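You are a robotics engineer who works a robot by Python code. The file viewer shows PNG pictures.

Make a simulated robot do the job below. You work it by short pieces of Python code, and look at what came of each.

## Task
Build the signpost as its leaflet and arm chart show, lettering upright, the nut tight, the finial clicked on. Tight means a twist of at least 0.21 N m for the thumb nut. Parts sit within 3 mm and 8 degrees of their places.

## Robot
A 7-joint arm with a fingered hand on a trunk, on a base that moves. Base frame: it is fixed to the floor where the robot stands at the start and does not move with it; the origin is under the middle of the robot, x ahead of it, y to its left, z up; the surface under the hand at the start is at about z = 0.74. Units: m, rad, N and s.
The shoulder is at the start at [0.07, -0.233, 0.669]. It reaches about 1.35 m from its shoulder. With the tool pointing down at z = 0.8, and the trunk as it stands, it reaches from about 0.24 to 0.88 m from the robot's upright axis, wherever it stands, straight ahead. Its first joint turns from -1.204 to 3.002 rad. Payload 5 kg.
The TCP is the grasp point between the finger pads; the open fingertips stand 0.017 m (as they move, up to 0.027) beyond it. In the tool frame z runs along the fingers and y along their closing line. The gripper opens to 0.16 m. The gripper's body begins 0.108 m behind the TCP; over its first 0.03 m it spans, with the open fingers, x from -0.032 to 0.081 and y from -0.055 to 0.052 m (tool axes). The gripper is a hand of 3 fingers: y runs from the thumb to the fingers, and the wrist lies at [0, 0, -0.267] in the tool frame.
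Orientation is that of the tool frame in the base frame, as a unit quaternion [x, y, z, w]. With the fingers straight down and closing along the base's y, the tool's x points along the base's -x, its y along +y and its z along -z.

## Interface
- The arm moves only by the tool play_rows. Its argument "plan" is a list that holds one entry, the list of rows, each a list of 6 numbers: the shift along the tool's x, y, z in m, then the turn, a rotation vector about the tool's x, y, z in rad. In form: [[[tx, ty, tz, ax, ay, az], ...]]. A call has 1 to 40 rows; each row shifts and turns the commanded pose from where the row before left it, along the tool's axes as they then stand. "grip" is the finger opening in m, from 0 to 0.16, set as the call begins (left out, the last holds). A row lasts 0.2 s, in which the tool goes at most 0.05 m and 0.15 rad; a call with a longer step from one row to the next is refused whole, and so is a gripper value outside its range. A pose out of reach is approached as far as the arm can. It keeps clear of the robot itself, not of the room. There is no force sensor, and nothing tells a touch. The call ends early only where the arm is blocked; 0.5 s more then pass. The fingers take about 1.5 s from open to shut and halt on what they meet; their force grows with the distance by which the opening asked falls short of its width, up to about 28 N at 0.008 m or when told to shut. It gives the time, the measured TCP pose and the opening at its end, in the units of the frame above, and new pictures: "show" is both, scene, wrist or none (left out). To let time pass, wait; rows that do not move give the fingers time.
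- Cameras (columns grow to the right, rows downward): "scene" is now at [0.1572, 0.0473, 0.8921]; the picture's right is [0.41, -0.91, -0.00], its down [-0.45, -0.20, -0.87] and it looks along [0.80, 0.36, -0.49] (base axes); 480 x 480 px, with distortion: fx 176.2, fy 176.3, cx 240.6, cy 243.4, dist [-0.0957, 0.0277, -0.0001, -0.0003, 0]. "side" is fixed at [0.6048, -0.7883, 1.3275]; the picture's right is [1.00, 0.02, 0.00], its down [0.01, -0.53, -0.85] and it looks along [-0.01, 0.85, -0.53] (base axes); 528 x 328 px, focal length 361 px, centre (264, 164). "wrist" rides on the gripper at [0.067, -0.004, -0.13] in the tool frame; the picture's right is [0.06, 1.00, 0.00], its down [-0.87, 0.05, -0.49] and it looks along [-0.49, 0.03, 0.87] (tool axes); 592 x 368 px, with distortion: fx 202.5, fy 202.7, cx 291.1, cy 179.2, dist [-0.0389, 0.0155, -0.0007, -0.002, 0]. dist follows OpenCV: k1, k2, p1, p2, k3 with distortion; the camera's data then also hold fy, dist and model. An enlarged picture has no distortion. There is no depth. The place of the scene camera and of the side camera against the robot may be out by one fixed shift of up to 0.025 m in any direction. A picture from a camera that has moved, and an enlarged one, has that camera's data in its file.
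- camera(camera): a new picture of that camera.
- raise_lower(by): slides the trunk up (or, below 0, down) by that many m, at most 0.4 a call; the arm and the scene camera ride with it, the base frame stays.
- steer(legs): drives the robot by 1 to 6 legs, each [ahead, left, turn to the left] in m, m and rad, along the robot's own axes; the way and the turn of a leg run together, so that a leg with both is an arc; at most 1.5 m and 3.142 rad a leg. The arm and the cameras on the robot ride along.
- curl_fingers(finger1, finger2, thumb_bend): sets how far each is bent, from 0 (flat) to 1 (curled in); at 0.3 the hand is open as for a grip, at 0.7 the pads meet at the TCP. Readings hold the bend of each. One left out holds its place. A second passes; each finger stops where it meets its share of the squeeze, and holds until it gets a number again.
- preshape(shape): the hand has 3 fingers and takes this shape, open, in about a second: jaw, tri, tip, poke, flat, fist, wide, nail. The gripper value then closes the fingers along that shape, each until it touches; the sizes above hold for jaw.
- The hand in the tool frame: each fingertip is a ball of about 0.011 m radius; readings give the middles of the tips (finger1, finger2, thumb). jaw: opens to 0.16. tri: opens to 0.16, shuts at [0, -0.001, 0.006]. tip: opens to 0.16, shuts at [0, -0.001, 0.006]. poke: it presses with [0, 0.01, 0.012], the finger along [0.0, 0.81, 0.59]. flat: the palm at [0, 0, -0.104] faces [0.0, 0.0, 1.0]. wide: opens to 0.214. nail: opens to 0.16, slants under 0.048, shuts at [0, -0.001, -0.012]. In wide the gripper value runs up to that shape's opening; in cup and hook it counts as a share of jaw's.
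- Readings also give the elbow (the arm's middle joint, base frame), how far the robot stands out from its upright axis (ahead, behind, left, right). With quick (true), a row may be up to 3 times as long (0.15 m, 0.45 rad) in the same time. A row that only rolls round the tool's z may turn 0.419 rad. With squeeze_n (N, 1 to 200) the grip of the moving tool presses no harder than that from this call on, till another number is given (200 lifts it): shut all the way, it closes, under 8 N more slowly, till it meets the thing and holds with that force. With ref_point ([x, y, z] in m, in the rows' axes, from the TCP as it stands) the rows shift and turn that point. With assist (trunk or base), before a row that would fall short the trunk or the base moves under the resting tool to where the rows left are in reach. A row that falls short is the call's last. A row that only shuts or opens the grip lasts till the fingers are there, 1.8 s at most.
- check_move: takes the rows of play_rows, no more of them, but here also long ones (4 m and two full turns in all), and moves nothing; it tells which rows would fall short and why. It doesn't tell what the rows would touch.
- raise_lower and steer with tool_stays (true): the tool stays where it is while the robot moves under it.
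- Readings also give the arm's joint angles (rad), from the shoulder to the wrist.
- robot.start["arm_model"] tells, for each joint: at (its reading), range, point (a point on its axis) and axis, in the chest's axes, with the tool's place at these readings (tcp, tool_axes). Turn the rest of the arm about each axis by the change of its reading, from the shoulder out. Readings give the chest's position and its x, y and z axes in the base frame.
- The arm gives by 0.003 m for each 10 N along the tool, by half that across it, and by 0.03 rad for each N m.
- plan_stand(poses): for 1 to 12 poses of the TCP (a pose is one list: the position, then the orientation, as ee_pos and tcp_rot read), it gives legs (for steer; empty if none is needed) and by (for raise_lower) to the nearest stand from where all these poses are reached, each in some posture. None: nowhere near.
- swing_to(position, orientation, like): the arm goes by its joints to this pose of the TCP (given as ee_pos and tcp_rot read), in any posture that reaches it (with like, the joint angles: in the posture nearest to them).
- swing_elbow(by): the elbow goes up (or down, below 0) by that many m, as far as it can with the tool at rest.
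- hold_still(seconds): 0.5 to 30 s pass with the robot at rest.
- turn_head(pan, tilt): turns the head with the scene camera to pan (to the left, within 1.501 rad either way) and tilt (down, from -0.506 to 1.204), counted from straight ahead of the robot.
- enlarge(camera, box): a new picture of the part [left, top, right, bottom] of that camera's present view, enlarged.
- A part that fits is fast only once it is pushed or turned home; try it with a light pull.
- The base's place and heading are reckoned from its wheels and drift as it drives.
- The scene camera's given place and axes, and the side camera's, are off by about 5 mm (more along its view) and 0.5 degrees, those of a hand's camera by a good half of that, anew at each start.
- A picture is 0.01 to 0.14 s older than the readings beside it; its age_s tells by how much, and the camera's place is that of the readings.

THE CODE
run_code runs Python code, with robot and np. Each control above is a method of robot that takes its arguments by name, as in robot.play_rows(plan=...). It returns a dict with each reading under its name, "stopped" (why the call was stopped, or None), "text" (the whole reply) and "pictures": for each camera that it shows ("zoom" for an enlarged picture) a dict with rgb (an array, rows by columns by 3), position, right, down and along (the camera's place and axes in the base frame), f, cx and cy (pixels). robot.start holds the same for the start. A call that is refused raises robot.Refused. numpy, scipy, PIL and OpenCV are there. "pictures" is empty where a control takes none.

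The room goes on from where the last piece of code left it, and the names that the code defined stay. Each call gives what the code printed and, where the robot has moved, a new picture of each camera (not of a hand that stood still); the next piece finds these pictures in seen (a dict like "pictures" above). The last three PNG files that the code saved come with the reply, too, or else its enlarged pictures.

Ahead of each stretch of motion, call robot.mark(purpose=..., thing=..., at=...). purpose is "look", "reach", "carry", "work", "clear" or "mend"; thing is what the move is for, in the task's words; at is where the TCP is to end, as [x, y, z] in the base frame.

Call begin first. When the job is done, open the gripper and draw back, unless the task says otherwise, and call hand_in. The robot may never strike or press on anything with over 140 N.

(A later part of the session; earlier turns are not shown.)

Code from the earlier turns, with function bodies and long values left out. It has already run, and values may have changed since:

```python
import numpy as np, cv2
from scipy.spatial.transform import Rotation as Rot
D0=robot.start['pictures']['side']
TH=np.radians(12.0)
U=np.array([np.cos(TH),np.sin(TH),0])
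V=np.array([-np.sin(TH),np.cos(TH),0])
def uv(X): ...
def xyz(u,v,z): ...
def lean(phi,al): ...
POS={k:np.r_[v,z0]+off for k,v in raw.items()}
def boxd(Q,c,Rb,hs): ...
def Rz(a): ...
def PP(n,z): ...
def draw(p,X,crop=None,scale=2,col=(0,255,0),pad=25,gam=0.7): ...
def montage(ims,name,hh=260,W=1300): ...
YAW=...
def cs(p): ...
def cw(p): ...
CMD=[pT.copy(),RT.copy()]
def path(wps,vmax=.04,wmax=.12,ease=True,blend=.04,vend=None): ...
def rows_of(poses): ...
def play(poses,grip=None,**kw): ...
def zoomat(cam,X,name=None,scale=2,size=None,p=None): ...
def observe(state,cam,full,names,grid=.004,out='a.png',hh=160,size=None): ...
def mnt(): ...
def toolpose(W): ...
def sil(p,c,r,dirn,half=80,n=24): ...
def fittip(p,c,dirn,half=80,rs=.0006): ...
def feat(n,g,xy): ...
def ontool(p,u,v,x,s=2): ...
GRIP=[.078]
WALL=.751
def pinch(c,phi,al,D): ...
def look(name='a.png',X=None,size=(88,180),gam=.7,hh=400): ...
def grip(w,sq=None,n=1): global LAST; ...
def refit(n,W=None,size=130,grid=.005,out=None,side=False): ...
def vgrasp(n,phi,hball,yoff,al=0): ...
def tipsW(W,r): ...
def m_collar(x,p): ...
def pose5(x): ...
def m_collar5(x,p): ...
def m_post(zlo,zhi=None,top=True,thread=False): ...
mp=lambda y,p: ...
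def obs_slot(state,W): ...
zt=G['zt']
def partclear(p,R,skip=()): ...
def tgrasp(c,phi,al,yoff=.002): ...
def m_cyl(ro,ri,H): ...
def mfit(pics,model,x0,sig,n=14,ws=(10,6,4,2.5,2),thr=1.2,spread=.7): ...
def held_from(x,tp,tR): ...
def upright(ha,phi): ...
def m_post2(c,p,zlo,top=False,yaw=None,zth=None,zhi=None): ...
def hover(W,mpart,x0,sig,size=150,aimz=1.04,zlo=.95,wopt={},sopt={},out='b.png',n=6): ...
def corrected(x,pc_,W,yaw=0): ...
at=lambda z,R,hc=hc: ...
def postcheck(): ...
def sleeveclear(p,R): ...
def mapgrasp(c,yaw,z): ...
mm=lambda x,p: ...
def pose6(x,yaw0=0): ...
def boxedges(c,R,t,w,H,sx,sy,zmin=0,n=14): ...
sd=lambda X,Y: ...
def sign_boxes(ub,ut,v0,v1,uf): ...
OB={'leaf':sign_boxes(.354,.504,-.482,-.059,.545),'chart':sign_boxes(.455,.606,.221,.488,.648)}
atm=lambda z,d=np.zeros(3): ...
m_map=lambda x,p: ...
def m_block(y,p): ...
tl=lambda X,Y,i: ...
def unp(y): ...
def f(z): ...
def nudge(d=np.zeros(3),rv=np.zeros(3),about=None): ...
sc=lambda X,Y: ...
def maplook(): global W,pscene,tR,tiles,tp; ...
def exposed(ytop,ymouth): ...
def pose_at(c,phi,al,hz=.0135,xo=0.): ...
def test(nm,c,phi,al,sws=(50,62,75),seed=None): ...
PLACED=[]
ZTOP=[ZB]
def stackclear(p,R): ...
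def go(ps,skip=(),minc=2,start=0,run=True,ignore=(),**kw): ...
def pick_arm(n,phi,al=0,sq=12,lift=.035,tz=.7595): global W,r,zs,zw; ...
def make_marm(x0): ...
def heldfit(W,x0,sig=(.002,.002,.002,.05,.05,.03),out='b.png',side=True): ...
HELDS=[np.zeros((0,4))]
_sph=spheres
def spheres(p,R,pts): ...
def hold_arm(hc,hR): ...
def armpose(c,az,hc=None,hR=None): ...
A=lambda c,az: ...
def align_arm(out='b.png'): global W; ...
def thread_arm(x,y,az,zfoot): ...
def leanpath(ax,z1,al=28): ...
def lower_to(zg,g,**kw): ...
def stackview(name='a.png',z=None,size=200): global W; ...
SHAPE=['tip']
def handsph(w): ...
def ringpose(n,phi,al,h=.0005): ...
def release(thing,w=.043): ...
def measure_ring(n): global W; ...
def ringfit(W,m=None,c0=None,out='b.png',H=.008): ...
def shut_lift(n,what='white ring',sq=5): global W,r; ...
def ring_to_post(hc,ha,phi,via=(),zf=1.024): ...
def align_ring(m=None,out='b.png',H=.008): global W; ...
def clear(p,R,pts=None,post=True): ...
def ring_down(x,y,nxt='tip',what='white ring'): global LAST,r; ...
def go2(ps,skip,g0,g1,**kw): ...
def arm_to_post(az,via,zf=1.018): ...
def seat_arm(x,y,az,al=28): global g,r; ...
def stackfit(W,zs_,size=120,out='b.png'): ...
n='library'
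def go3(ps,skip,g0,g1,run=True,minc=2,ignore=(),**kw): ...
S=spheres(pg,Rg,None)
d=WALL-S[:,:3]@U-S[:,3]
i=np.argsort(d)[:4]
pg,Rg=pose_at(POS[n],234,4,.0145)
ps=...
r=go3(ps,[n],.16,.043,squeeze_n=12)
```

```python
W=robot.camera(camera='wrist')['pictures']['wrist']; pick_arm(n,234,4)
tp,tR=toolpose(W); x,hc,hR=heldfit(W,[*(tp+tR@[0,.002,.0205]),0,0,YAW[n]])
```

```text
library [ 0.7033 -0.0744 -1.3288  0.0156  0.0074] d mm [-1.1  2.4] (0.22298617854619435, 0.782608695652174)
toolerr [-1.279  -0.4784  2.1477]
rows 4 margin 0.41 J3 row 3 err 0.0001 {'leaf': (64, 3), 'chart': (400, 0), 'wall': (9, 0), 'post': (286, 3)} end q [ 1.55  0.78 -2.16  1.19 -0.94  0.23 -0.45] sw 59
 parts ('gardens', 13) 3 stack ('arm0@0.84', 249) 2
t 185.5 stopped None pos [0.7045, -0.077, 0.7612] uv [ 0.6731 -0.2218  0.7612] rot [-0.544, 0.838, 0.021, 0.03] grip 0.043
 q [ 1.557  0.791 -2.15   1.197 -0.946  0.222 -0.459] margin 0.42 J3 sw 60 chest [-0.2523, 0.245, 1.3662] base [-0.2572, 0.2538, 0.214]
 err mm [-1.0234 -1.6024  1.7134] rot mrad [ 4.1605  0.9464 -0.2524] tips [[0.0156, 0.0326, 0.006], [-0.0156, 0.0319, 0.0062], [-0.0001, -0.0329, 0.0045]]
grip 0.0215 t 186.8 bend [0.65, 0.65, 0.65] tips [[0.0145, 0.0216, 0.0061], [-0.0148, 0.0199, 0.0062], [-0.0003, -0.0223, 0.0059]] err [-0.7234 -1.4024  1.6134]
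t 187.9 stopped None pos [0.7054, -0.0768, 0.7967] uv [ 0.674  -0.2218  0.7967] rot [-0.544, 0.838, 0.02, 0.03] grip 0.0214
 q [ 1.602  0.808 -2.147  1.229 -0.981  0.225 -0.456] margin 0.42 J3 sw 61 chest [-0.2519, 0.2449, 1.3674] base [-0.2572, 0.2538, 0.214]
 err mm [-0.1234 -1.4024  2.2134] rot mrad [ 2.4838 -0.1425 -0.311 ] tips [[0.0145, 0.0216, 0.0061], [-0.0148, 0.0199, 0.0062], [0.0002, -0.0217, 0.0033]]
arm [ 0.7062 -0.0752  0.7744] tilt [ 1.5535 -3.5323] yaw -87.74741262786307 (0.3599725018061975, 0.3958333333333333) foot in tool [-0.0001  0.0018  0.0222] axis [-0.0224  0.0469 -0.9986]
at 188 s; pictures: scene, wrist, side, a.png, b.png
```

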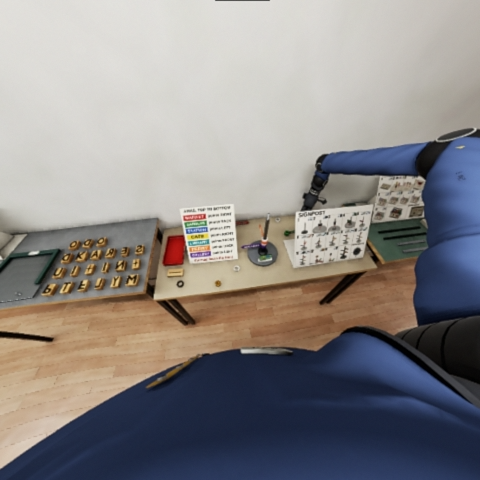

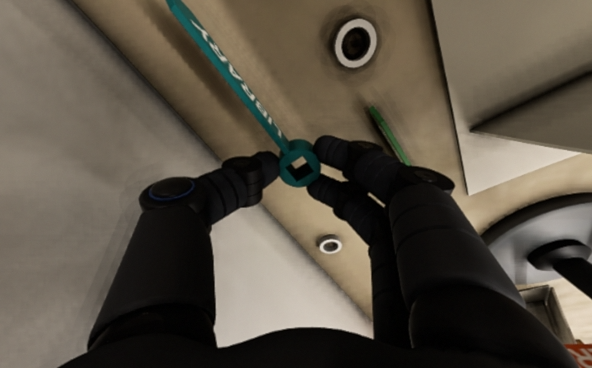

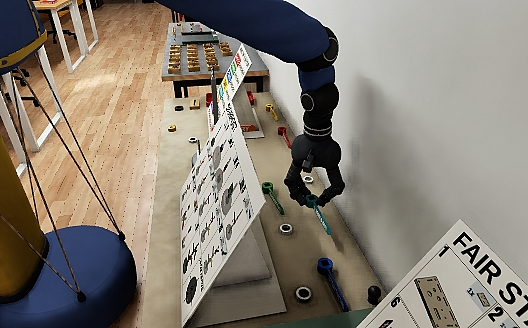

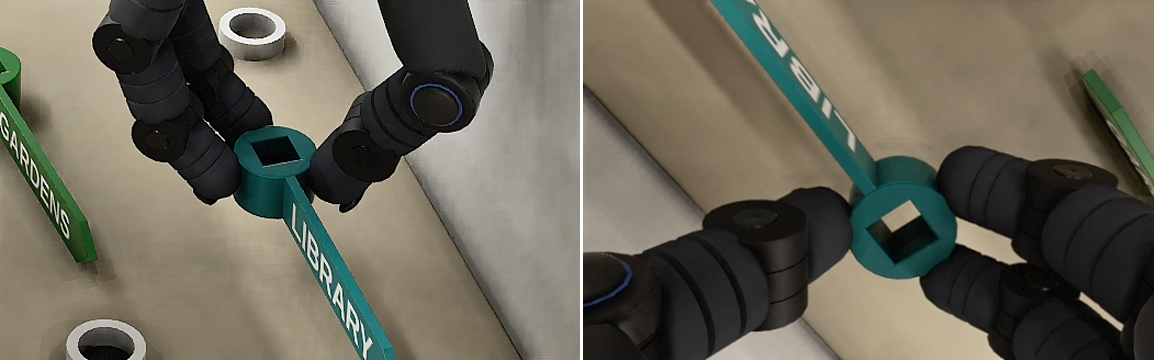

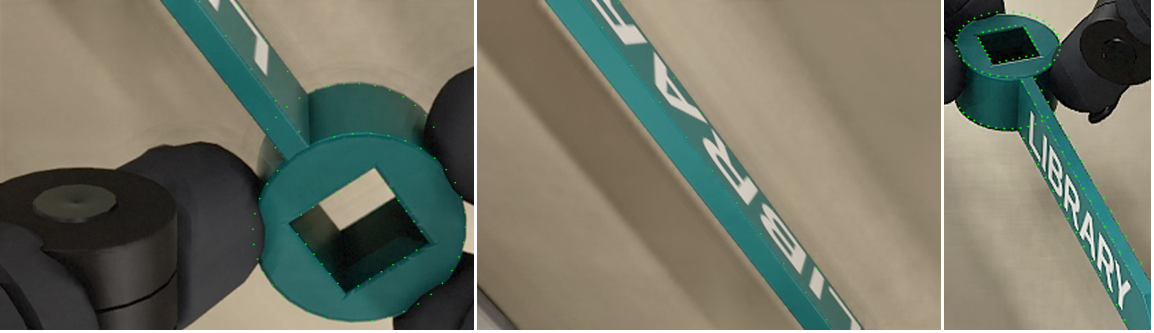

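```python
r=arm_to_post(180,[(xyz(.662,-.18,.87),270),(xyz(.64,-.06,1.01),255),(xyz(.55,.04,1.075),218)])
if r: x,y,b,hc,hR=align_arm()
```

```text
near tip [0. 0. 0. 0. 0. 0.]
rows 25 margin 0.17 J5 row 12 err 0.0001 {'leaf': (46, 10), 'chart': (150, 23), 'wall': (13, 0), 'post': (10, 22)} end q [ 1.97  0.75 -2.03  2.1  -1.24  0.12  1.98] sw 71
 parts ('gardens', 47) 0 stack ('stack', 151) 23
t 193.1 stopped None pos [0.4423, 0.1753, 1.0409] uv [0.4691 0.0795 1.0409] rot [0.233, 0.972, 0.021, 0.016] grip 0.0207
 q [ 2.     0.747 -2.075  2.1   -1.21   0.126  1.986] margin 0.26 J5 sw 69 chest [-0.2524, 0.2467, 1.3697] base [-0.2572, 0.2538, 0.214]
 err mm [-0.1574 -1.8243  0.8596] rot mrad [ 1.7679  0.3686 -6.5897] tips [[0.0157, 0.0218, 0.006], [-0.0155, 0.0185, 0.0068], [-0.0001, -0.0211, 0.0036]]
arm foot [0.4456 0.1792 1.0203] tilt [ 1.2284 -1.0663] yaw -179.97657040466714 (0.4014388372136579, 0.3333333333333333) 
 tip [0.4453 0.1772 1.0457] (0.17019052304368287, 0.96875) shank [0.4441 0.1775] 10.855510738800204 (0.3142400239535761, 0.7083333333333334) 
 hub-tip mm [0.1014 1.7949] hub-shank [1.2849 1.5168] toolerr [ 0.9747 -0.7697  1.6927] [-1.0839  0.9951 -4.3516] ee err [-0.1574 -1.8243  0.8596]
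at 193 s; pictures: scene, wrist, side, b.png
```

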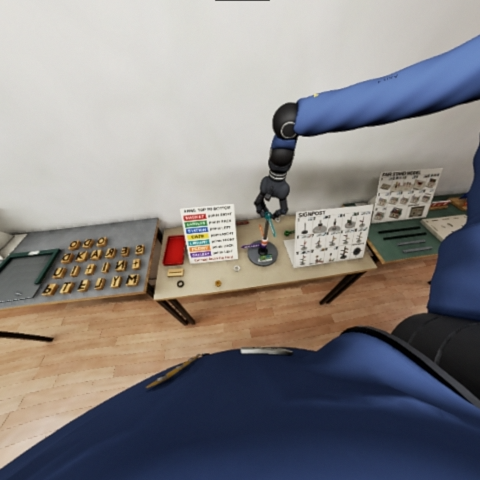

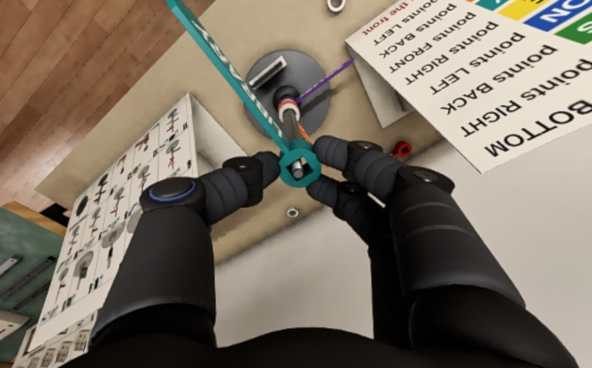

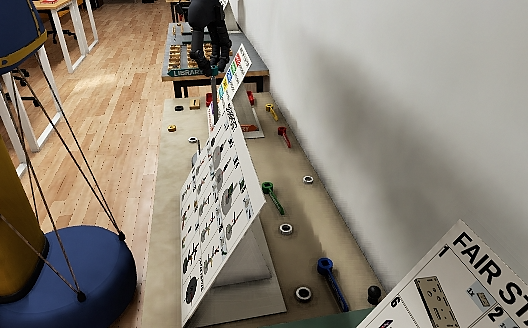

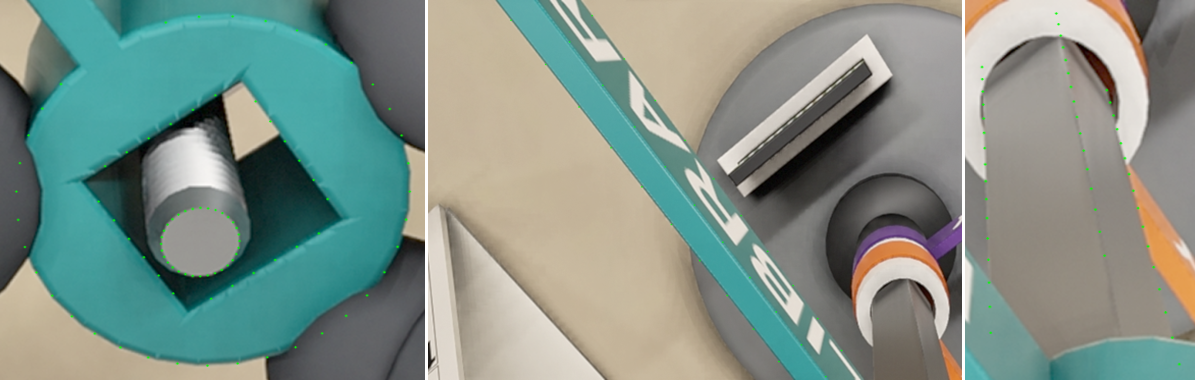

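```python
ZTOP[0]=.8712
seat_arm(x,y,180,al=28)
stackfit(W,[.8144,.8344,.8434,.8634,.8724,.8924])
```

```text
axis [0.4443 0.178 ] dz 0.0009484359833367151
rows 6 margin 0.25 J5 row 0 err 0.0001 {'leaf': (103, 5), 'chart': (131, 5), 'wall': (225, 0), 'post': (6, 3)} end q [ 1.92  0.72 -2.11  2.07 -1.17  0.06  1.97] sw 67
 parts ('ringE', 255) 5 stack ('stack', 91) 5
t 194.7 stopped None pos [0.4425, 0.1765, 0.9833] uv [0.4695 0.0806 0.9833] rot [0.232, 0.973, 0.009, 0.009] grip 0.0209
 q [ 1.918  0.724 -2.107  2.066 -1.175  0.061  1.97 ] margin 0.29 J5 sw 68 chest [-0.2531, 0.2473, 1.3701] base [-0.2572, 0.2538, 0.214]
 err mm [-0.0687  0.9235  0.7176] rot mrad [ 2.9678  0.8324 -3.9184] tips [[0.0157, 0.0218, 0.006], [-0.0155, 0.0185, 0.0068], [-0.0001, -0.0211, 0.0036]]
rows 11 margin 0.15 J5 row 6 err 0.0000 {'leaf': (101, 10), 'chart': (98, 10), 'wall': (227, 0), 'post': (5, 6)} end q [ 1.8   0.45 -2.28  2.17 -1.28 -0.51  2.37] sw 57
 parts ('ringE', 179) 10 stack ('stack', 0) 10
t 197.4 stopped None pos [0.44, 0.1758, 0.8908] uv [0.4669 0.0805 0.8908] rot [0.222, 0.945, -0.046, 0.238] grip 0.0201
 q [ 1.805  0.466 -2.271  2.169 -1.295 -0.518  2.368] margin 0.17 J5 sw 58 chest [-0.2544, 0.2475, 1.367] base [-0.2572, 0.2538, 0.214]
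 err mm [-0.1986 -0.9726  1.0849] rot mrad [ 1.2799 -0.9856 -1.5905] tips [[0.0157, 0.0218, 0.006], [-0.0147, 0.021, 0.0067], [-0.0006, -0.0213, 0.0052]]
rims z [0.8131 0.8329 0.8418 0.8629 0.871  0.891 ] steps mm [19.8216  8.9078 21.0756  8.0856 20.0361] (0.32528108999820987, 0.7142857142857143)
at 197 s; pictures: scene, wrist, side, a.png, b.png
```

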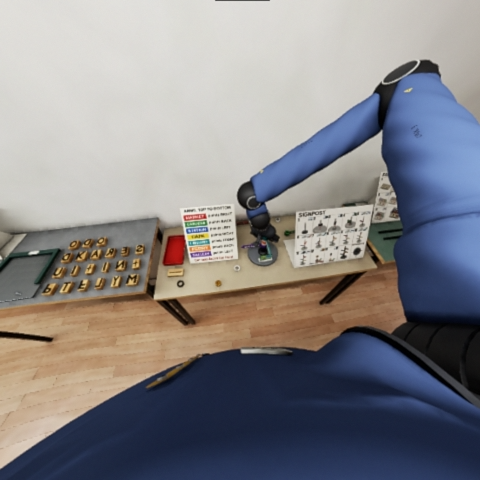

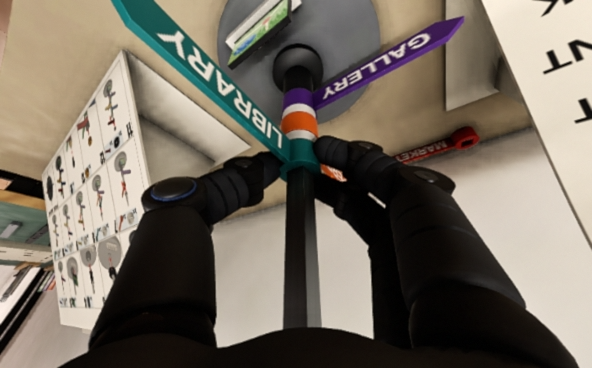

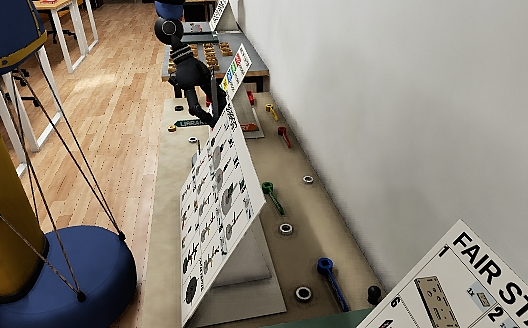

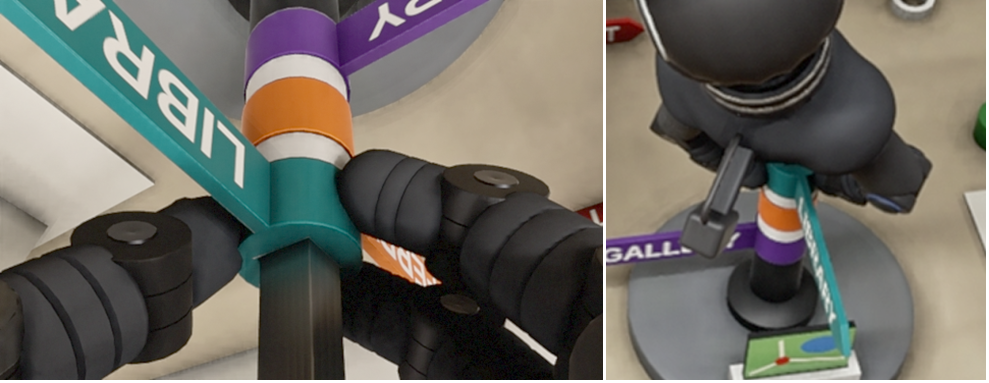

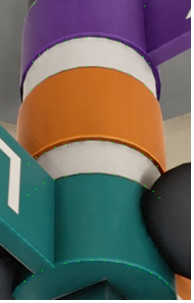

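```python
PLACED[:]=[(.8131,90),(.842,0),(.871,180)];ZTOP[0]=.891;HELDS[0]=np.zeros((0,4))
for g_ in(.03,.06,.1,.16):
    GRIP[0]=g_;print(g_,stackclear(*CMD),{k:int(v*1000) for k,v in clear(*CMD).items()})
l=CMD[1][:,0]*[1,1,0];l/=np.linalg.norm(l)
SHAPE[0]='nail'
pg,Rg=ringpose('ringE',165,0,.0005)
ps=path([(CMD[0]+.04*l+[0,0,.028],CMD[1].copy()),(xyz(.385,.185,.92),lean(152,14)),(xyz(.39,.24,.84),lean(163,2)),(pg+[0,0,.045],Rg)],vmax=.035,wmax=.14,blend=.025)
go3(ps,['ringE'],.16,.039,run=False)
SHAPE[0]='tip';GRIP[0]=.02
```

```text
0.03 ('stack', 0) {'leaf': 100, 'chart': 96, 'wall': 240, 'post': 7}
0.06 ('stack', 13) {'leaf': 93, 'chart': 84, 'wall': 233, 'post': 18}
0.1 ('stack', 32) {'leaf': 78, 'chart': 69, 'wall': 222, 'post': 18}
0.16 ('arm90@0.81', 50) {'leaf': 56, 'chart': 46, 'wall': 203, 'post': 18}
rows 10 margin 0.13 J5 row 1 err 0.0000 {'leaf': (99, 0), 'chart': (47, 9), 'wall': (246, 0), 'post': (7, 0)} end q [ 1.59  0.42 -2.12  1.99 -1.06 -0.2   1.79] sw 67
  {'leaf': (69, 0), 'chart': (31, 0), 'wall': (204, 0), 'post': (26, 0), 'part': (78, 9, 'nut'), 'stack': (23, 2, 'arm180@0.87')}
NOT RUN 23
at 197 s; pictures: none, as the robot has not moved
```

```python
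robot.mark(purpose='clear',thing='LIBRARY arm',at=[float(v) for v in ps[2][0]])
r=robot.preshape(shape='nail');LAST=r;SHAPE[0]='nail';GRIP[0]=.16
robot.mark(purpose='reach',thing='white ring',at=[float(v) for v in pg])
r=go3(ps,['ringE'],.16,.039,squeeze_n=5)
e=measure_ring('ringE')
montage([zoomat('wrist',POS['ringE'],p=cw(W),size=160)['rgb'],zoomat('scene',PP('post',.85))['rgb'][240:720,240:720]],'a.png',hh=360)
```

```text
rows 10 margin 0.13 J5 row 1 err 0.0000 {'leaf': (99, 0), 'chart': (47, 9), 'wall': (246, 0), 'post': (7, 0)} end q [ 1.59  0.42 -2.12  1.99 -1.06 -0.2   1.79] sw 67
  {'leaf': (69, 0), 'chart': (31, 0), 'wall': (204, 0), 'post': (26, 0), 'part': (78, 9, 'nut'), 'stack': (23, 2, 'arm180@0.87')}
t 200.8 stopped None pos [0.3344, 0.3141, 0.7863] uv [0.3924 0.2377 0.7863] rot [0.031, 1.0, -0.002, 0.001] grip 0.0399
 q [ 1.635  0.391 -2.182  2.007 -1.012 -0.188  1.819] margin 0.38 J3 sw 63 chest [-0.2537, 0.2476, 1.3648] base [-0.2572, 0.2538, 0.214]
 err mm [-2.0487  0.4235  1.269 ] rot mrad [-4.049  -1.8937 -9.6203] tips [[0.0147, 0.0304, -0.0123], [-0.0148, 0.0299, -0.0118], [-0.0006, -0.0339, -0.0121]]
ringE [0.3377 0.3141 0.0146 0.0104] d mm [ 1.2 -0.6] (0.15574338241809557, 0.9880952380952381)
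toolerr [-1.1441 -0.3449  0.4395]
at 201 s; pictures: scene, wrist, side, a.png
```

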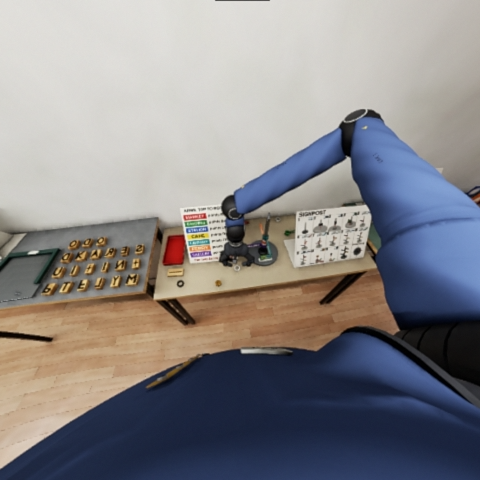

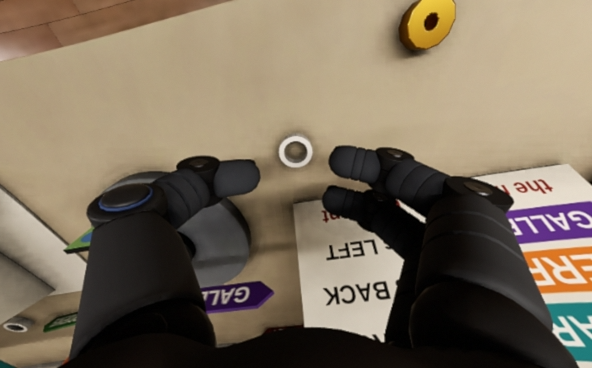

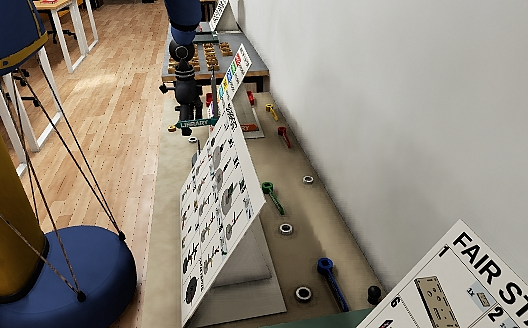

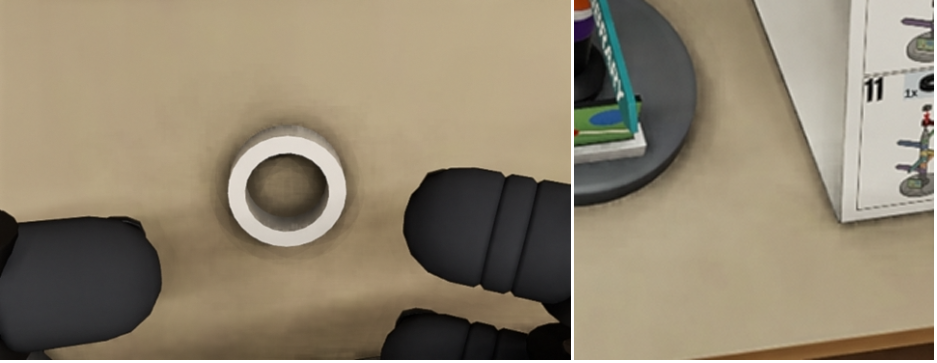

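```python
NUTP=[cw(zoomat('wrist',POS['nut']+[0,0,.007],p=cw(W),size=100))]
pg,Rg=ringpose('ringE',165,0,.0005);pg=pg-e*[.4,.4,0]
r=go(path([(pg,Rg)],vmax=.02,vend=.005),['ringE']);assert r
W1=robot.camera(camera='wrist')['pictures']['wrist']
NUTP.append(cw(zoomat('wrist',POS['nut']+[0,0,.007],p=cw(W1),size=100)))
shut_lift('ringE'); x,hc,ha=ringfit(W)
montage([p['rgb'] for p in NUTP],'a.png',hh=400)
```

```text
rows 5 margin 0.36 J3 row 4 err 0.0001 {'leaf': (200, 4), 'chart': (23, 4), 'wall': (282, 4), 'post': (87, 4)} end q [ 1.57  0.38 -2.2   1.94 -0.97 -0.22  1.76] sw 63
 parts ('nut', 60) 3 stack ('map', 41) 3
t 202.1 stopped None pos [0.3388, 0.3133, 0.7406] uv [0.3965 0.236  0.7406] rot [0.026, 1.0, -0.002, 0.0] grip 0.0393
 q [ 1.58   0.379 -2.208  1.95  -0.976 -0.216  1.77 ] margin 0.36 J3 sw 62 chest [-0.2531, 0.2488, 1.3638] base [-0.2572, 0.2538, 0.214]
 err mm [0.7086 0.0946 0.569 ] rot mrad [-3.9973  0.1047  0.3716] tips [[0.0147, 0.0304, -0.0123], [-0.0148, 0.0299, -0.0118], [0.0004, -0.0322, -0.0121]]
grip 0.0173 t 203.6 bend [0.71, 0.72, 0.55] tips [[0.0149, 0.0202, -0.0119], [-0.0149, 0.0154, -0.0116], [0.0001, -0.0227, -0.0136]] err [0.6086 0.0946 0.669 ]
t 205.0 stopped None pos [0.3387, 0.3131, 0.7727] uv [0.3964 0.2358 0.7727] rot [0.026, 1.0, -0.001, 0.001] grip 0.0164
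 q [ 1.618  0.393 -2.182  1.988 -1.009 -0.194  1.794] margin 0.38 J3 sw 63 chest [-0.2534, 0.2487, 1.3638] base [-0.2572, 0.2538, 0.214]
 err mm [ 0.6086 -0.1054  0.669 ] rot mrad [-2.051  -1.9463  0.3716] tips [[0.0151, 0.0201, -0.0108], [-0.0149, 0.0154, -0.0116], [0.0001, -0.0227, -0.0136]]
ring [0.3371 0.3141 0.775 ] tilt [-1.6712 -0.374 ] (0.6562665906361649, 0.7) foot in tool [ 0.0022 -0.0001 -0.0008] axis [ 0.0078  0.0268 -0.9996]
at 205 s; pictures: scene, wrist, side, b.png, a.png
```

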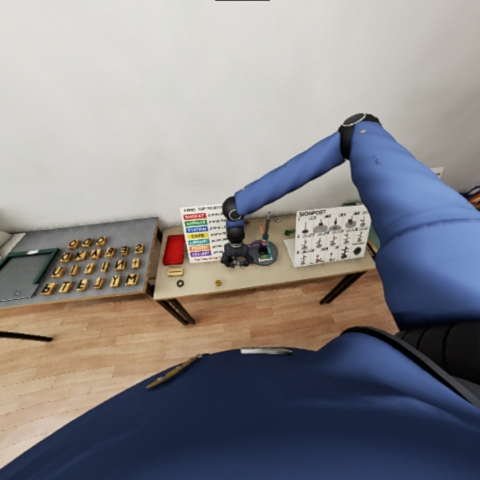

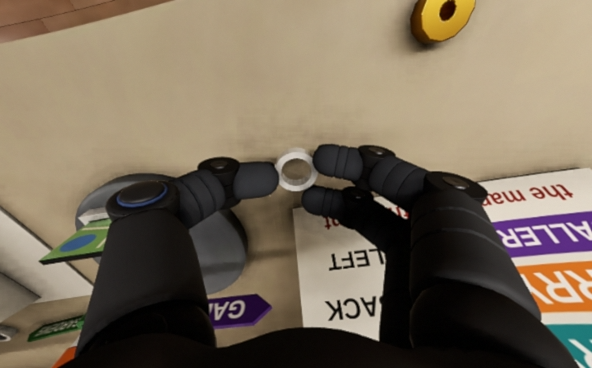

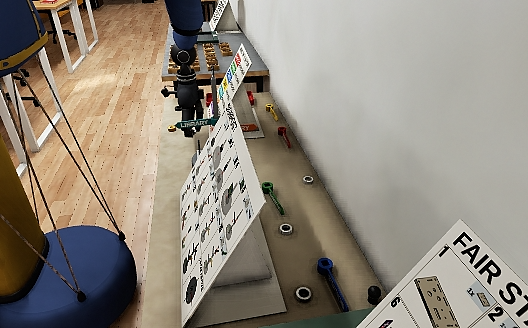

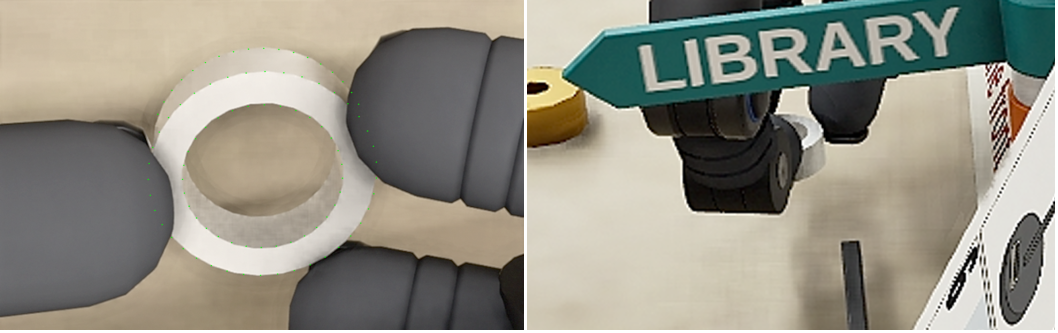

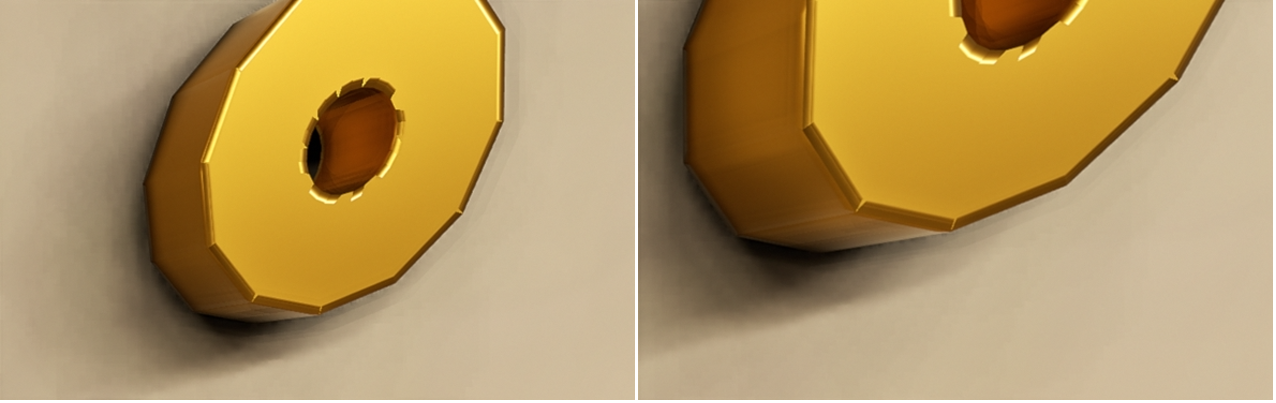

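```python
hc=np.array([.0018,-.0002,.0005]);ha=np.array([.004,.012,-1.]);ha/=np.linalg.norm(ha)
via=[(xyz(.395,.225,.92),lean(172,0)),(xyz(.43,.14,1.068),lean(190,0))]
r=ring_to_post(hc,ha,200,via)
if r: x,y=align_ring()
```

```text
near tip [0. 0. 0. 0. 0. 0.]
rows 18 margin 0.23 J5 row 10 err 0.0001 {'leaf': (89, 16), 'chart': (50, 0), 'wall': (230, 13), 'post': (5, 15)} end q [ 1.99  0.71 -2.11  2.05 -1.2   0.18  0.94] sw 67
 parts ('nut', 85) 0 stack ('arm180@0.87', 56) 1
t 208.8 stopped None pos [0.4455, 0.1788, 1.0252] uv [0.4729 0.0823 1.0252] rot [-0.272, 0.962, 0.007, -0.004] grip 0.0167
 q [ 2.037  0.695 -2.166  2.058 -1.152  0.187  0.958] margin 0.31 J5 sw 64 chest [-0.253, 0.2476, 1.3641] base [-0.2572, 0.2538, 0.214]
 err mm [-0.2254 -1.7194  0.7048] rot mrad [ 3.163   1.8312 -7.386 ] tips [[0.0151, 0.0201, -0.0108], [-0.0149, 0.0154, -0.0116], [0.0001, -0.0227, -0.0136]]
ring [0.4441 0.1788 1.0271] tilt [-0.4934  1.3179] (0.6667423327402753, 0.6444444444444445) foot in tool [ 0.0024 -0.0001 -0.001 ] tip [0.4449 0.1798 1.0455] (0.17871780607459517, 0.84375) 
 ring-tip mm [-0.7588 -0.9363] toolerr [ 0.3662 -0.2932  1.6246]
at 209 s; pictures: scene, wrist, side, b.png
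```

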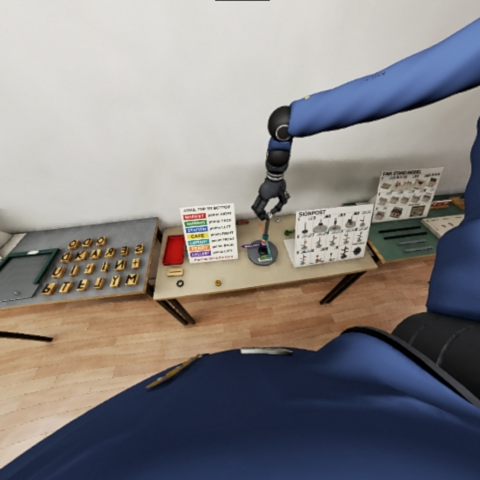

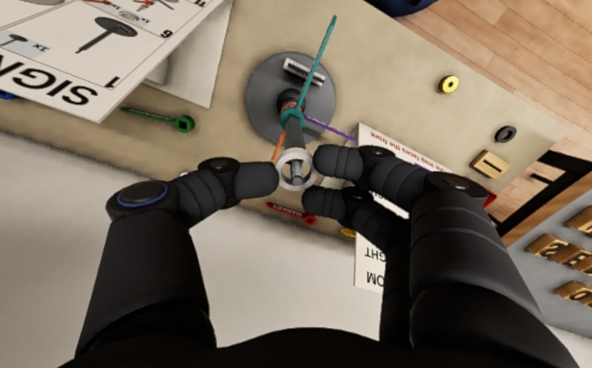

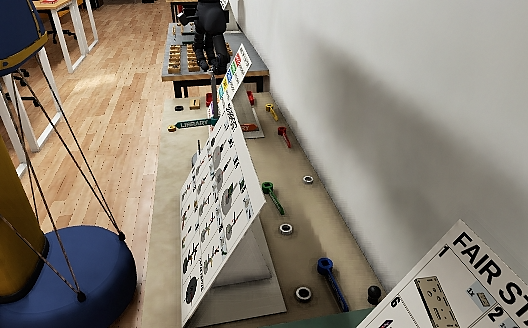

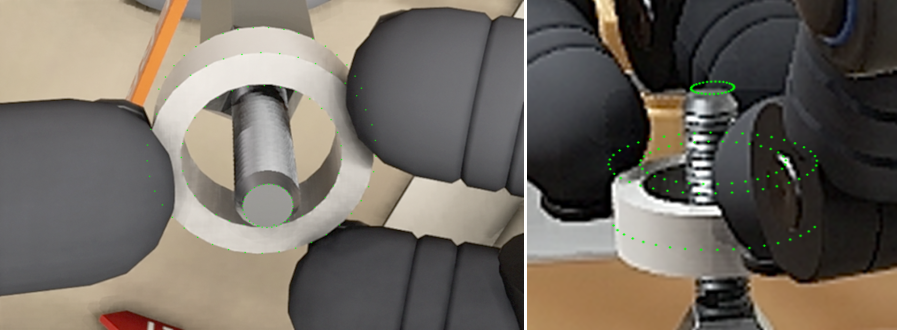

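```python
x[:2]+=[.0009,.0004]
ring_down(x,y);ZTOP[0]=.900; stackview()
n='cafe';GRIP[0]=.043
for phi,al in((225,10),(228,14),(232,14),(225,16),(232,18)):
    test(n,POS[n],phi,al,sws=(55,65))
GRIP[0]=.16
```

```text
rows 7 margin 0.32 J5 row 0 err 0.0001 {'leaf': (55, 6), 'chart': (121, 6), 'wall': (230, 0), 'post': (0, 3)} end q [ 1.93  0.67 -2.2   2.03 -1.09  0.09  0.94] sw 63
 parts ('gardens', 248) 6 stack ('stack', 58) 6
t 210.7 stopped None pos [0.4453, 0.1803, 0.9519] uv [0.4731 0.0838 0.9519] rot [-0.272, 0.962, 0.007, -0.004] grip 0.0165
 q [ 1.937  0.675 -2.208  2.032 -1.084  0.087  0.946] margin 0.36 J3 sw 62 chest [-0.253, 0.2467, 1.3661] base [-0.2572, 0.2538, 0.214]
 err mm [-0.3941 -0.6677  1.9   ] rot mrad [ 3.163   1.8312 -7.386 ] tips [[0.0154, 0.0191, -0.0114], [-0.0147, 0.0147, -0.0134], [0.0001, -0.0227, -0.0136]]
cafe z0.740 phi225 a10  | sw55 m0.33(J3) J5 -0.80 J6 0.21 J7 0.48 l312 c-10 w-17 p195 | sw65 m0.39(J2) J5 -0.92 J6 0.12 J7 0.36 l281 c-10 w-17 p170
cafe z0.740 phi228 a14  | sw55 m0.32(J3) J5 -0.72 J6 0.16 J7 0.45 l300 c-12 w-17 p184 | sw65 m0.43(J2) J5 -0.84 J6 0.07 J7 0.33 l268 c-12 w-17 p160
cafe z0.740 phi232 a14  | sw55 m0.32(J3) J5 -0.71 J6 0.18 J7 0.38 l298 c-6 w-21 p182 | sw65 m0.44(J2) J5 -0.83 J6 0.09 J7 0.26 l267 c-6 w-21 p159
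cafe z0.740 phi225 a16  | sw55 m0.32(J3) J5 -0.68 J6 0.11 J7 0.51 l295 c-19 w-12 p179 | sw65 m0.45(J2) J5 -0.80 J6 0.03 J7 0.40 l263 c-19 w-12 p156
cafe z0.740 phi232 a18  | sw55 m0.32(J3) J5 -0.63 J6 0.12 J7 0.39 l284 c-14 w-18 p170 | sw65 m0.48(J3) J5 -0.75 J6 0.04 J7 0.27 l253 c-14 w-18 p146
at 212 s; pictures: scene, wrist, side, a.png
```

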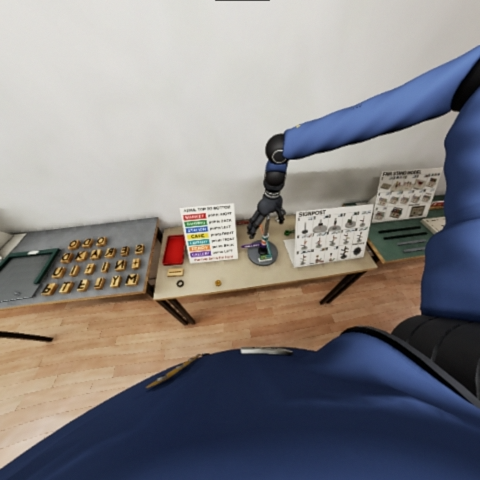

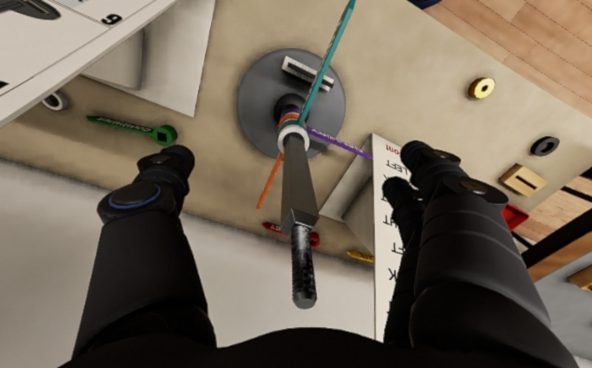

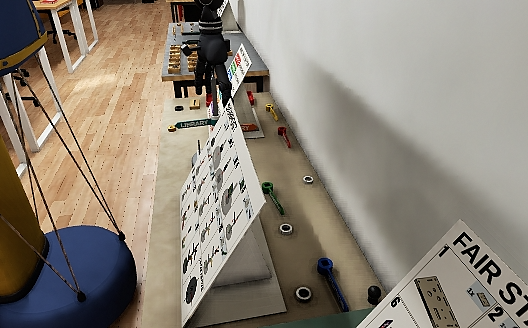

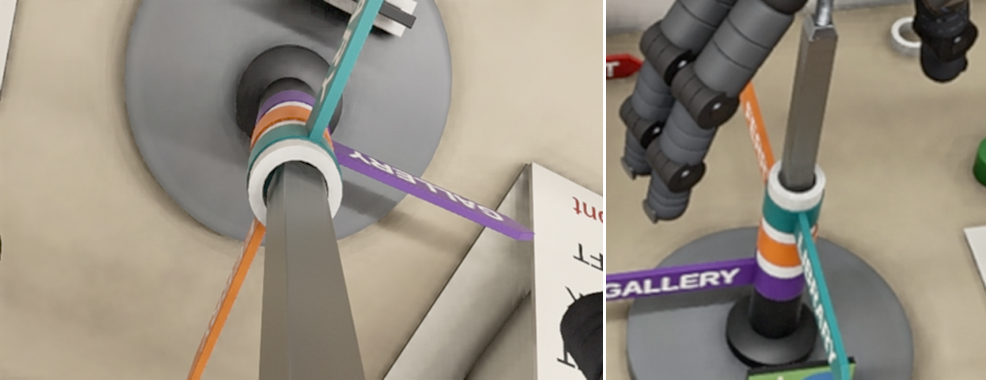

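```python
print(OB)
print(np.round(handsph(.043),4))
W=robot.camera(camera='wrist')['pictures']['wrist']
a=zoomat('wrist',xyz(.62,.3,.76),p=cw(W),size=170);b=zoomat('side',xyz(.66,.36,.78),p=cs(D0),size=120)
montage([(255*(z['rgb']/255.)**.7).astype(np.uint8) for z in(a,b)],'a.png',hh=500,W=1700)
```

```text
{'leaf': [(array([ 0.429 , -0.2705,  0.8715]), array([[ 0.4954,  0.    , -0.8686],
       [ 0.    ,  1.    ,  0.    ],
       [ 0.8686,  0.    ,  0.4954]]), array([0.1514, 0.2115, 0.003 ])), (array([ 0.5   , -0.2705,  0.81  ]), array([[1., 0., 0.],
       [0., 1., 0.],
       [0., 0., 1.]]), array([0.04  , 0.1715, 0.07  ]))], 'chart': [(array([0.5305, 0.3545, 0.8715]), array([[ 0.4979,  0.    , -0.8672],
       [ 0.    ,  1.    ,  0.    ],
       [ 0.8672,  0.    ,  0.4979]]), array([0.1516, 0.1335, 0.003 ])), (array([0.603 , 0.3545, 0.81  ]), array([[1., 0., 0.],
       [0., 1., 0.],
       [0., 0., 1.]]), array([0.04  , 0.0935, 0.07  ]))]}
[[ 0.0155  0.0325  0.0065  0.0105]
 [ 0.0155  0.048  -0.019   0.013 ]
 [ 0.0155  0.054  -0.061   0.0145]
 [ 0.0155  0.038  -0.105   0.015 ]
 [ 0.0155  0.051  -0.04    0.0138]
 [ 0.0155  0.046  -0.083   0.0148]
 [-0.0155  0.0325  0.0065  0.0105]
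 [-0.0155  0.048  -0.019   0.013 ]
 [-0.0155  0.054  -0.061   0.0145]
 [-0.0155  0.038  -0.105   0.015 ]
 [-0.0155  0.051  -0.04    0.0138]
 [-0.0155  0.046  -0.083   0.0148]
 [ 0.     -0.0335  0.005   0.012 ]
 [ 0.     -0.043  -0.021   0.015 ]
 [ 0.     -0.065  -0.06    0.017 ]
 [ 0.     -0.038  -0.105   0.016 ]
 [ 0.     -0.054  -0.0405  0.016 ]
 [ 0.     -0.0515 -0.0825  0.0165]
 [ 0.     -0.022  -0.135   0.033 ]
 [ 0.     -0.022  -0.155   0.033 ]
 [ 0.      0.     -0.135   0.033 ]
 [ 0.      0.     -0.155   0.033 ]
 [ 0.      0.02   -0.135   0.033 ]
 [ 0.      0.02   -0.155   0.033 ]
 [-0.035  -0.011  -0.133   0.009 ]
 [-0.035  -0.011  -0.15    0.009 ]
 [-0.035   0.     -0.133   0.009 ]
 [-0.035   0.     -0.15    0.009 ]
 [-0.035   0.011  -0.133   0.009 ]
 [-0.035   0.011  -0.15    0.009 ]
 [ 0.072  -0.004  -0.135   0.016 ]
 [ 0.086  -0.004  -0.158   0.016 ]
 [ 0.05    0.     -0.14    0.01  ]
 [ 0.      0.     -0.195   0.033 ]
 [ 0.      0.     -0.23    0.035 ]
 [ 0.      0.     -0.267   0.044 ]]
at 212 s; pictures: a.png
```

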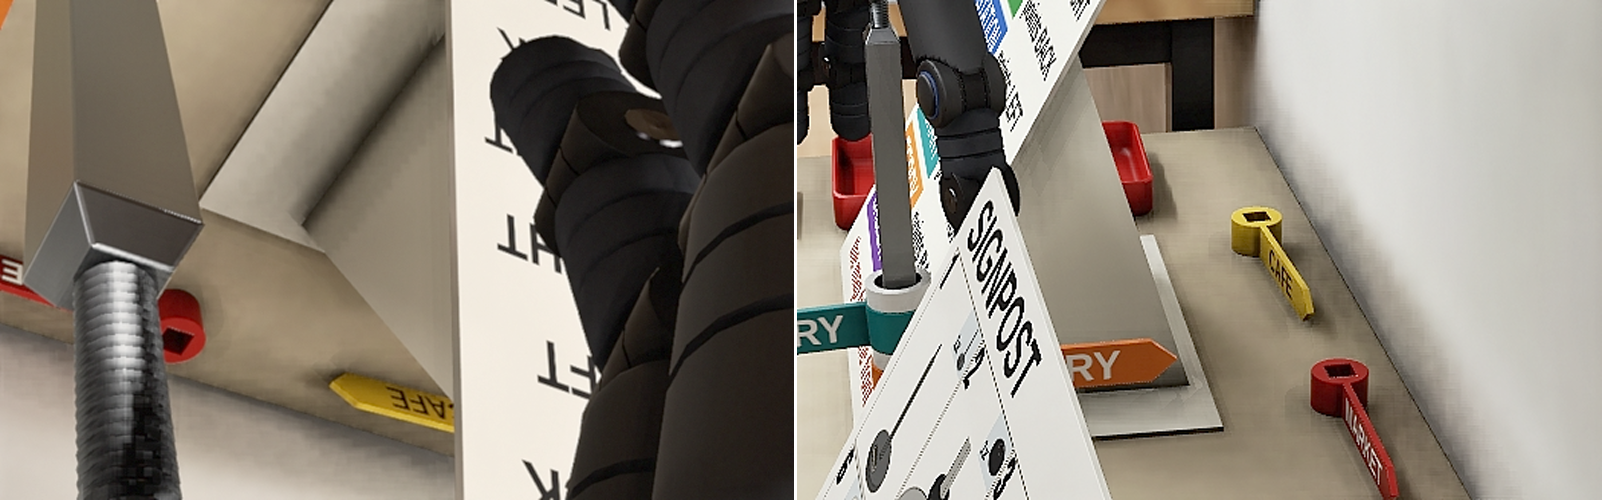

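```python
pb=cs(b);H_=pb['rgb'].shape[0];k=H_/500
def ray(p,px): 
    d=np.array(p['along'])+np.array(p['right'])*(px[0]-p['cx'])/p['f']+np.array(p['down'])*(px[1]-p['cy'])/p['f'];return np.array(p['position']),d
def hitz(p,px,z): o,d=ray(p,px);return o+d*(z-o[2])/d[2]
def hitv(p,px,v): o,d=ray(p,px);return o+d*(v-o@V)/(d@V)
M=lambda x,y:((x-797)*k,y*k)
for nm,px,z in(('plate near',(1222,428),.7425),('plate far',(1153,236),.7425),('gusset foot',(1187,385),.7425),('wall far',(1256,128),.7395),('wall near',(1478,498),.7395),('cafe hub',(1256,216),.7595),('market',(1339,370),.7595),('tray',(1152,190),.76)):
    print(nm,uv(hitz(pb,M(*px),z)))
vg=uv(hitz(pb,M(1187,385),.7425))[1]
print('gusset top',uv(hitv(pb,M(1078,55),vg)))
b2=zoomat('side',xyz(.62,.35,.95),p=cs(D0),size=110);pb2=cs(b2)
X=np.array([xyz(.606,v,1.003) for v in np.linspace(.221,.488,12)]+[xyz(.455+.151*t,.221,.74+.263*t) for t in np.linspace(0,1,20)])
sc=zoomat('scene',xyz(.55,.36,.9),size=110)
montage([draw(pb2,X,scale=1),draw(sc,X,scale=1)],'a.png',hh=560,W=1700)
```

```text
plate near [0.6428 0.2145 0.7425]
plate far [0.6513 0.4744 0.7425]
gusset foot [0.634  0.2679 0.7425]
wall far [0.7547 0.6532 0.7395]
wall near [0.7557 0.1205 0.7395]
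cafe hub [0.7119 0.4533 0.7595]
market [0.7112 0.2364 0.7595]
tray [0.6564 0.5057 0.76  ]
gusset top [0.5793 0.2679 0.9318]
at 212 s; pictures: a.png
```

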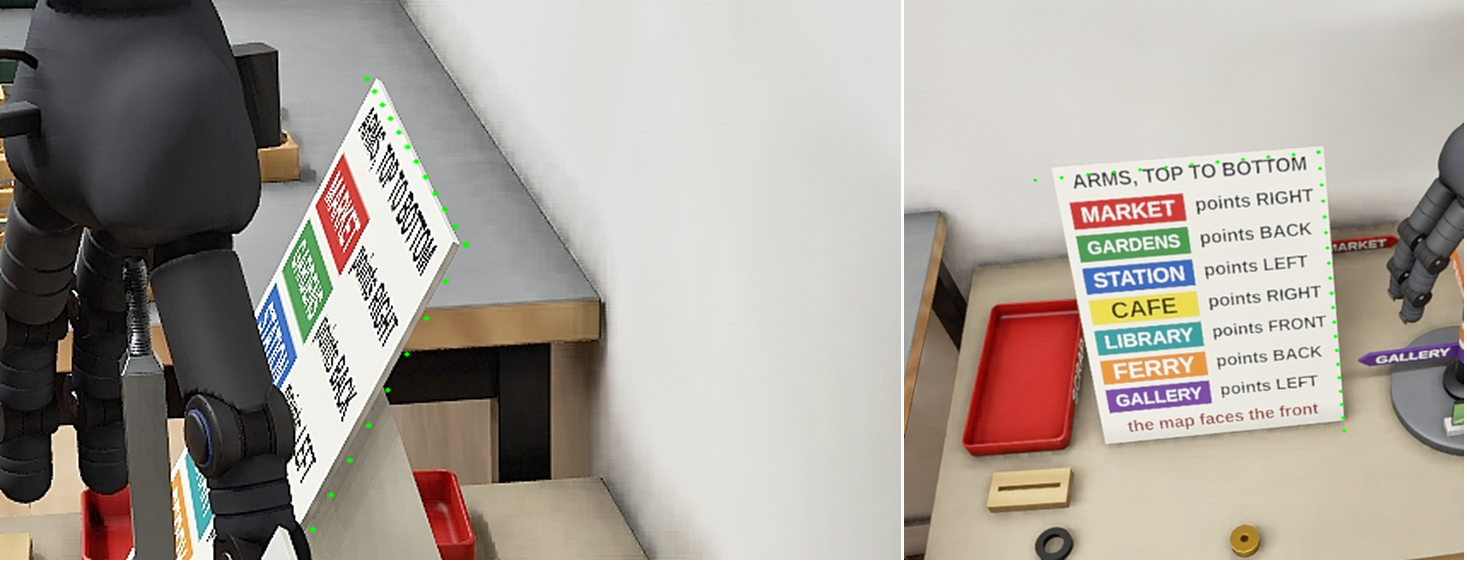

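```python
WALL=.754
Rc=Rz(np.radians(-1.9));c0=np.array([.647,.3445,0.])
def cbox(du,dv,z,Rl,hs): return (c0+Rc@[du,dv,0]+[0,0,z],Rc@Rl,np.array(hs))
Ry=lambda a:Rot.from_rotvec([0,a,0]).as_matrix()
Rch=OB['chart'][0][1].copy() if 'OB0' not in globals() else OB0['chart'][0][1]
import copy
if 'OB0' not in globals(): OB0=copy.deepcopy(OB)
ga=np.arctan2(.055,.19)
OB['chart']=[cbox(-.1155,0,.8715,Rch,[.1525,.132,.003]),cbox(-.095,0,.741,np.eye(3),[.095,.132,.002])]+[cbox(-.011-.029-.03*np.cos(ga),s*.077,.8425-.03*np.sin(ga),Ry(-ga),[.03,.004,.105]) for s in(1,-1)]
OB['tray']=[(np.array([.545,.58,.75]),np.eye(3),np.array([.117,.08,.014]))]
def boxpts(b):
    c,R,h=b;L=[]
    for ax in range(3):
        for s1 in(1,-1):
            for s2 in(1,-1):
                for t in np.linspace(-1,1,9):
                    v=np.roll([t,s1,s2],ax)*h;q=c+R@v;L.append(xyz(*q))
    return np.array(L)
X=np.vstack([boxpts(b_) for b_ in OB['chart']+OB['tray']])
montage([draw(pb2,X,scale=1),draw(pb,X,scale=1)],'a.png',hh=520,W=1800)
def gpose(c,phi,al,side,hz=.0145):
    R=lean(phi,al)@Rot.from_rotvec([np.radians(side),0,0]).as_matrix();return np.array(c)+[0,0,hz]-R@[0,.002,.0055],R
def bladeclear(p,R,n,w):
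    g_=GRIP[0];GRIP[0]=w;S=_sph(p,R,None);GRIP[0]=g_
    return (boxd(S[:,:3],POS[n]+Rz(YAW[n])@[.068,0,.01],Rz(YAW[n]),np.array([.054,.002,.01]))-S[:,3]).min()*1000
SHAPE[0]='tip';GRIP[0]=.040;res=[]
for phi in list(range(130,162,4))+list(range(208,240,4)):
    for al in range(0,34,3):
        for side in range(-21,22,3):
            p,R=gpose(POS[n],phi,al,side);c=clear(p,R,None,post=False);S=_sph(p,R,None)
            res.append((min(c['wall'],c['chart'],c['tray'])*1000,phi,al,side,c['wall']*1000,c['chart']*1000,(S[:,2]-S[:,3]-zt).min()*1000,bladeclear(p,R,n,.04),bladeclear(p,R,n,.0215)))
res=np.array(res);GRIP[0]=.16
np.set_printoptions(precision=1,suppress=True,linewidth=160)
for lo,hi in((130,162),(208,240)):
    for sm in(0,6,12,21):
        s=res[(res[:,1]>=lo)&(res[:,1]<hi)&(abs(res[:,3])<=sm)&(res[:,8]>-1)];print(sm,s[np.argsort(-s[:,0])[:3]])
np.set_printoptions(precision=4)
```

```text
0 [[  4.3 146.   33.    0.    4.3   7.9  -5.3   6.9   1.3]
 [  3.8 150.   33.    0.    5.5   3.8  -5.3   5.   -0.1]
 [  3.2 146.   30.    0.    3.2   5.2  -4.6   6.9   1.3]]
6 [[  6.1 154.   33.    3.    6.1   7.1  -6.6   3.8  -1. ]
 [  5.5 154.   33.    6.    5.5  14.7  -7.8   4.5  -0.4]
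 [  5.2 154.   30.    6.    5.2  13.9  -7.2   4.4  -0.6]]
12 [[  6.1 154.   33.    3.    6.1   7.1  -6.6   3.8  -1. ]
 [  5.6 158.   33.   12.    5.6  18.5 -10.3   4.   -0.9]
 [  5.5 154.   33.    6.    5.5  14.7  -7.8   4.5  -0.4]]
21 [[  6.1 154.   33.    3.    6.1   7.1  -6.6   3.8  -1. ]
 [  5.6 158.   33.   12.    5.6  18.5 -10.3   4.   -0.9]
 [  5.5 154.   33.    6.    5.5  14.7  -7.8   4.5  -0.4]]
0 [[ -0.1 216.   15.    0.   -0.1   2.2  -1.    4.2  -0.8]
 [ -2.8 216.   12.    0.   -2.8  13.6  -0.2   4.2  -0.8]
 [ -4.5 220.   15.    0.   -4.5   5.3  -1.    6.1   0.6]]
6 [[ -0.1 216.   15.    0.   -0.1   2.2  -1.    4.2  -0.8]
 [ -0.9 216.   18.   -3.   -0.3  -0.9  -0.3   4.6  -0.5]
 [ -1.9 220.   12.    6.   -1.4  -1.9  -3.2   5.4   0.1]]
12 [[ -0.1 216.   15.    0.   -0.1   2.2  -1.    4.2  -0.8]
 [ -0.9 216.   18.   -3.   -0.3  -0.9  -0.3   4.6  -0.5]
 [ -1.1 212.   21.  -12.   -1.1   7.7  -3.6   3.8  -0.9]]
21 [[  2.6 216.    0.   21.    2.6  10.5  -7.3   4.6  -1. ]
 [  0.9 220.    3.   18.    0.9   2.4  -6.7   5.6  -0.1]
 [  0.5 220.    0.   21.    0.5   7.1  -7.3   6.2   0.3]]
at 212 s; pictures: a.png
```

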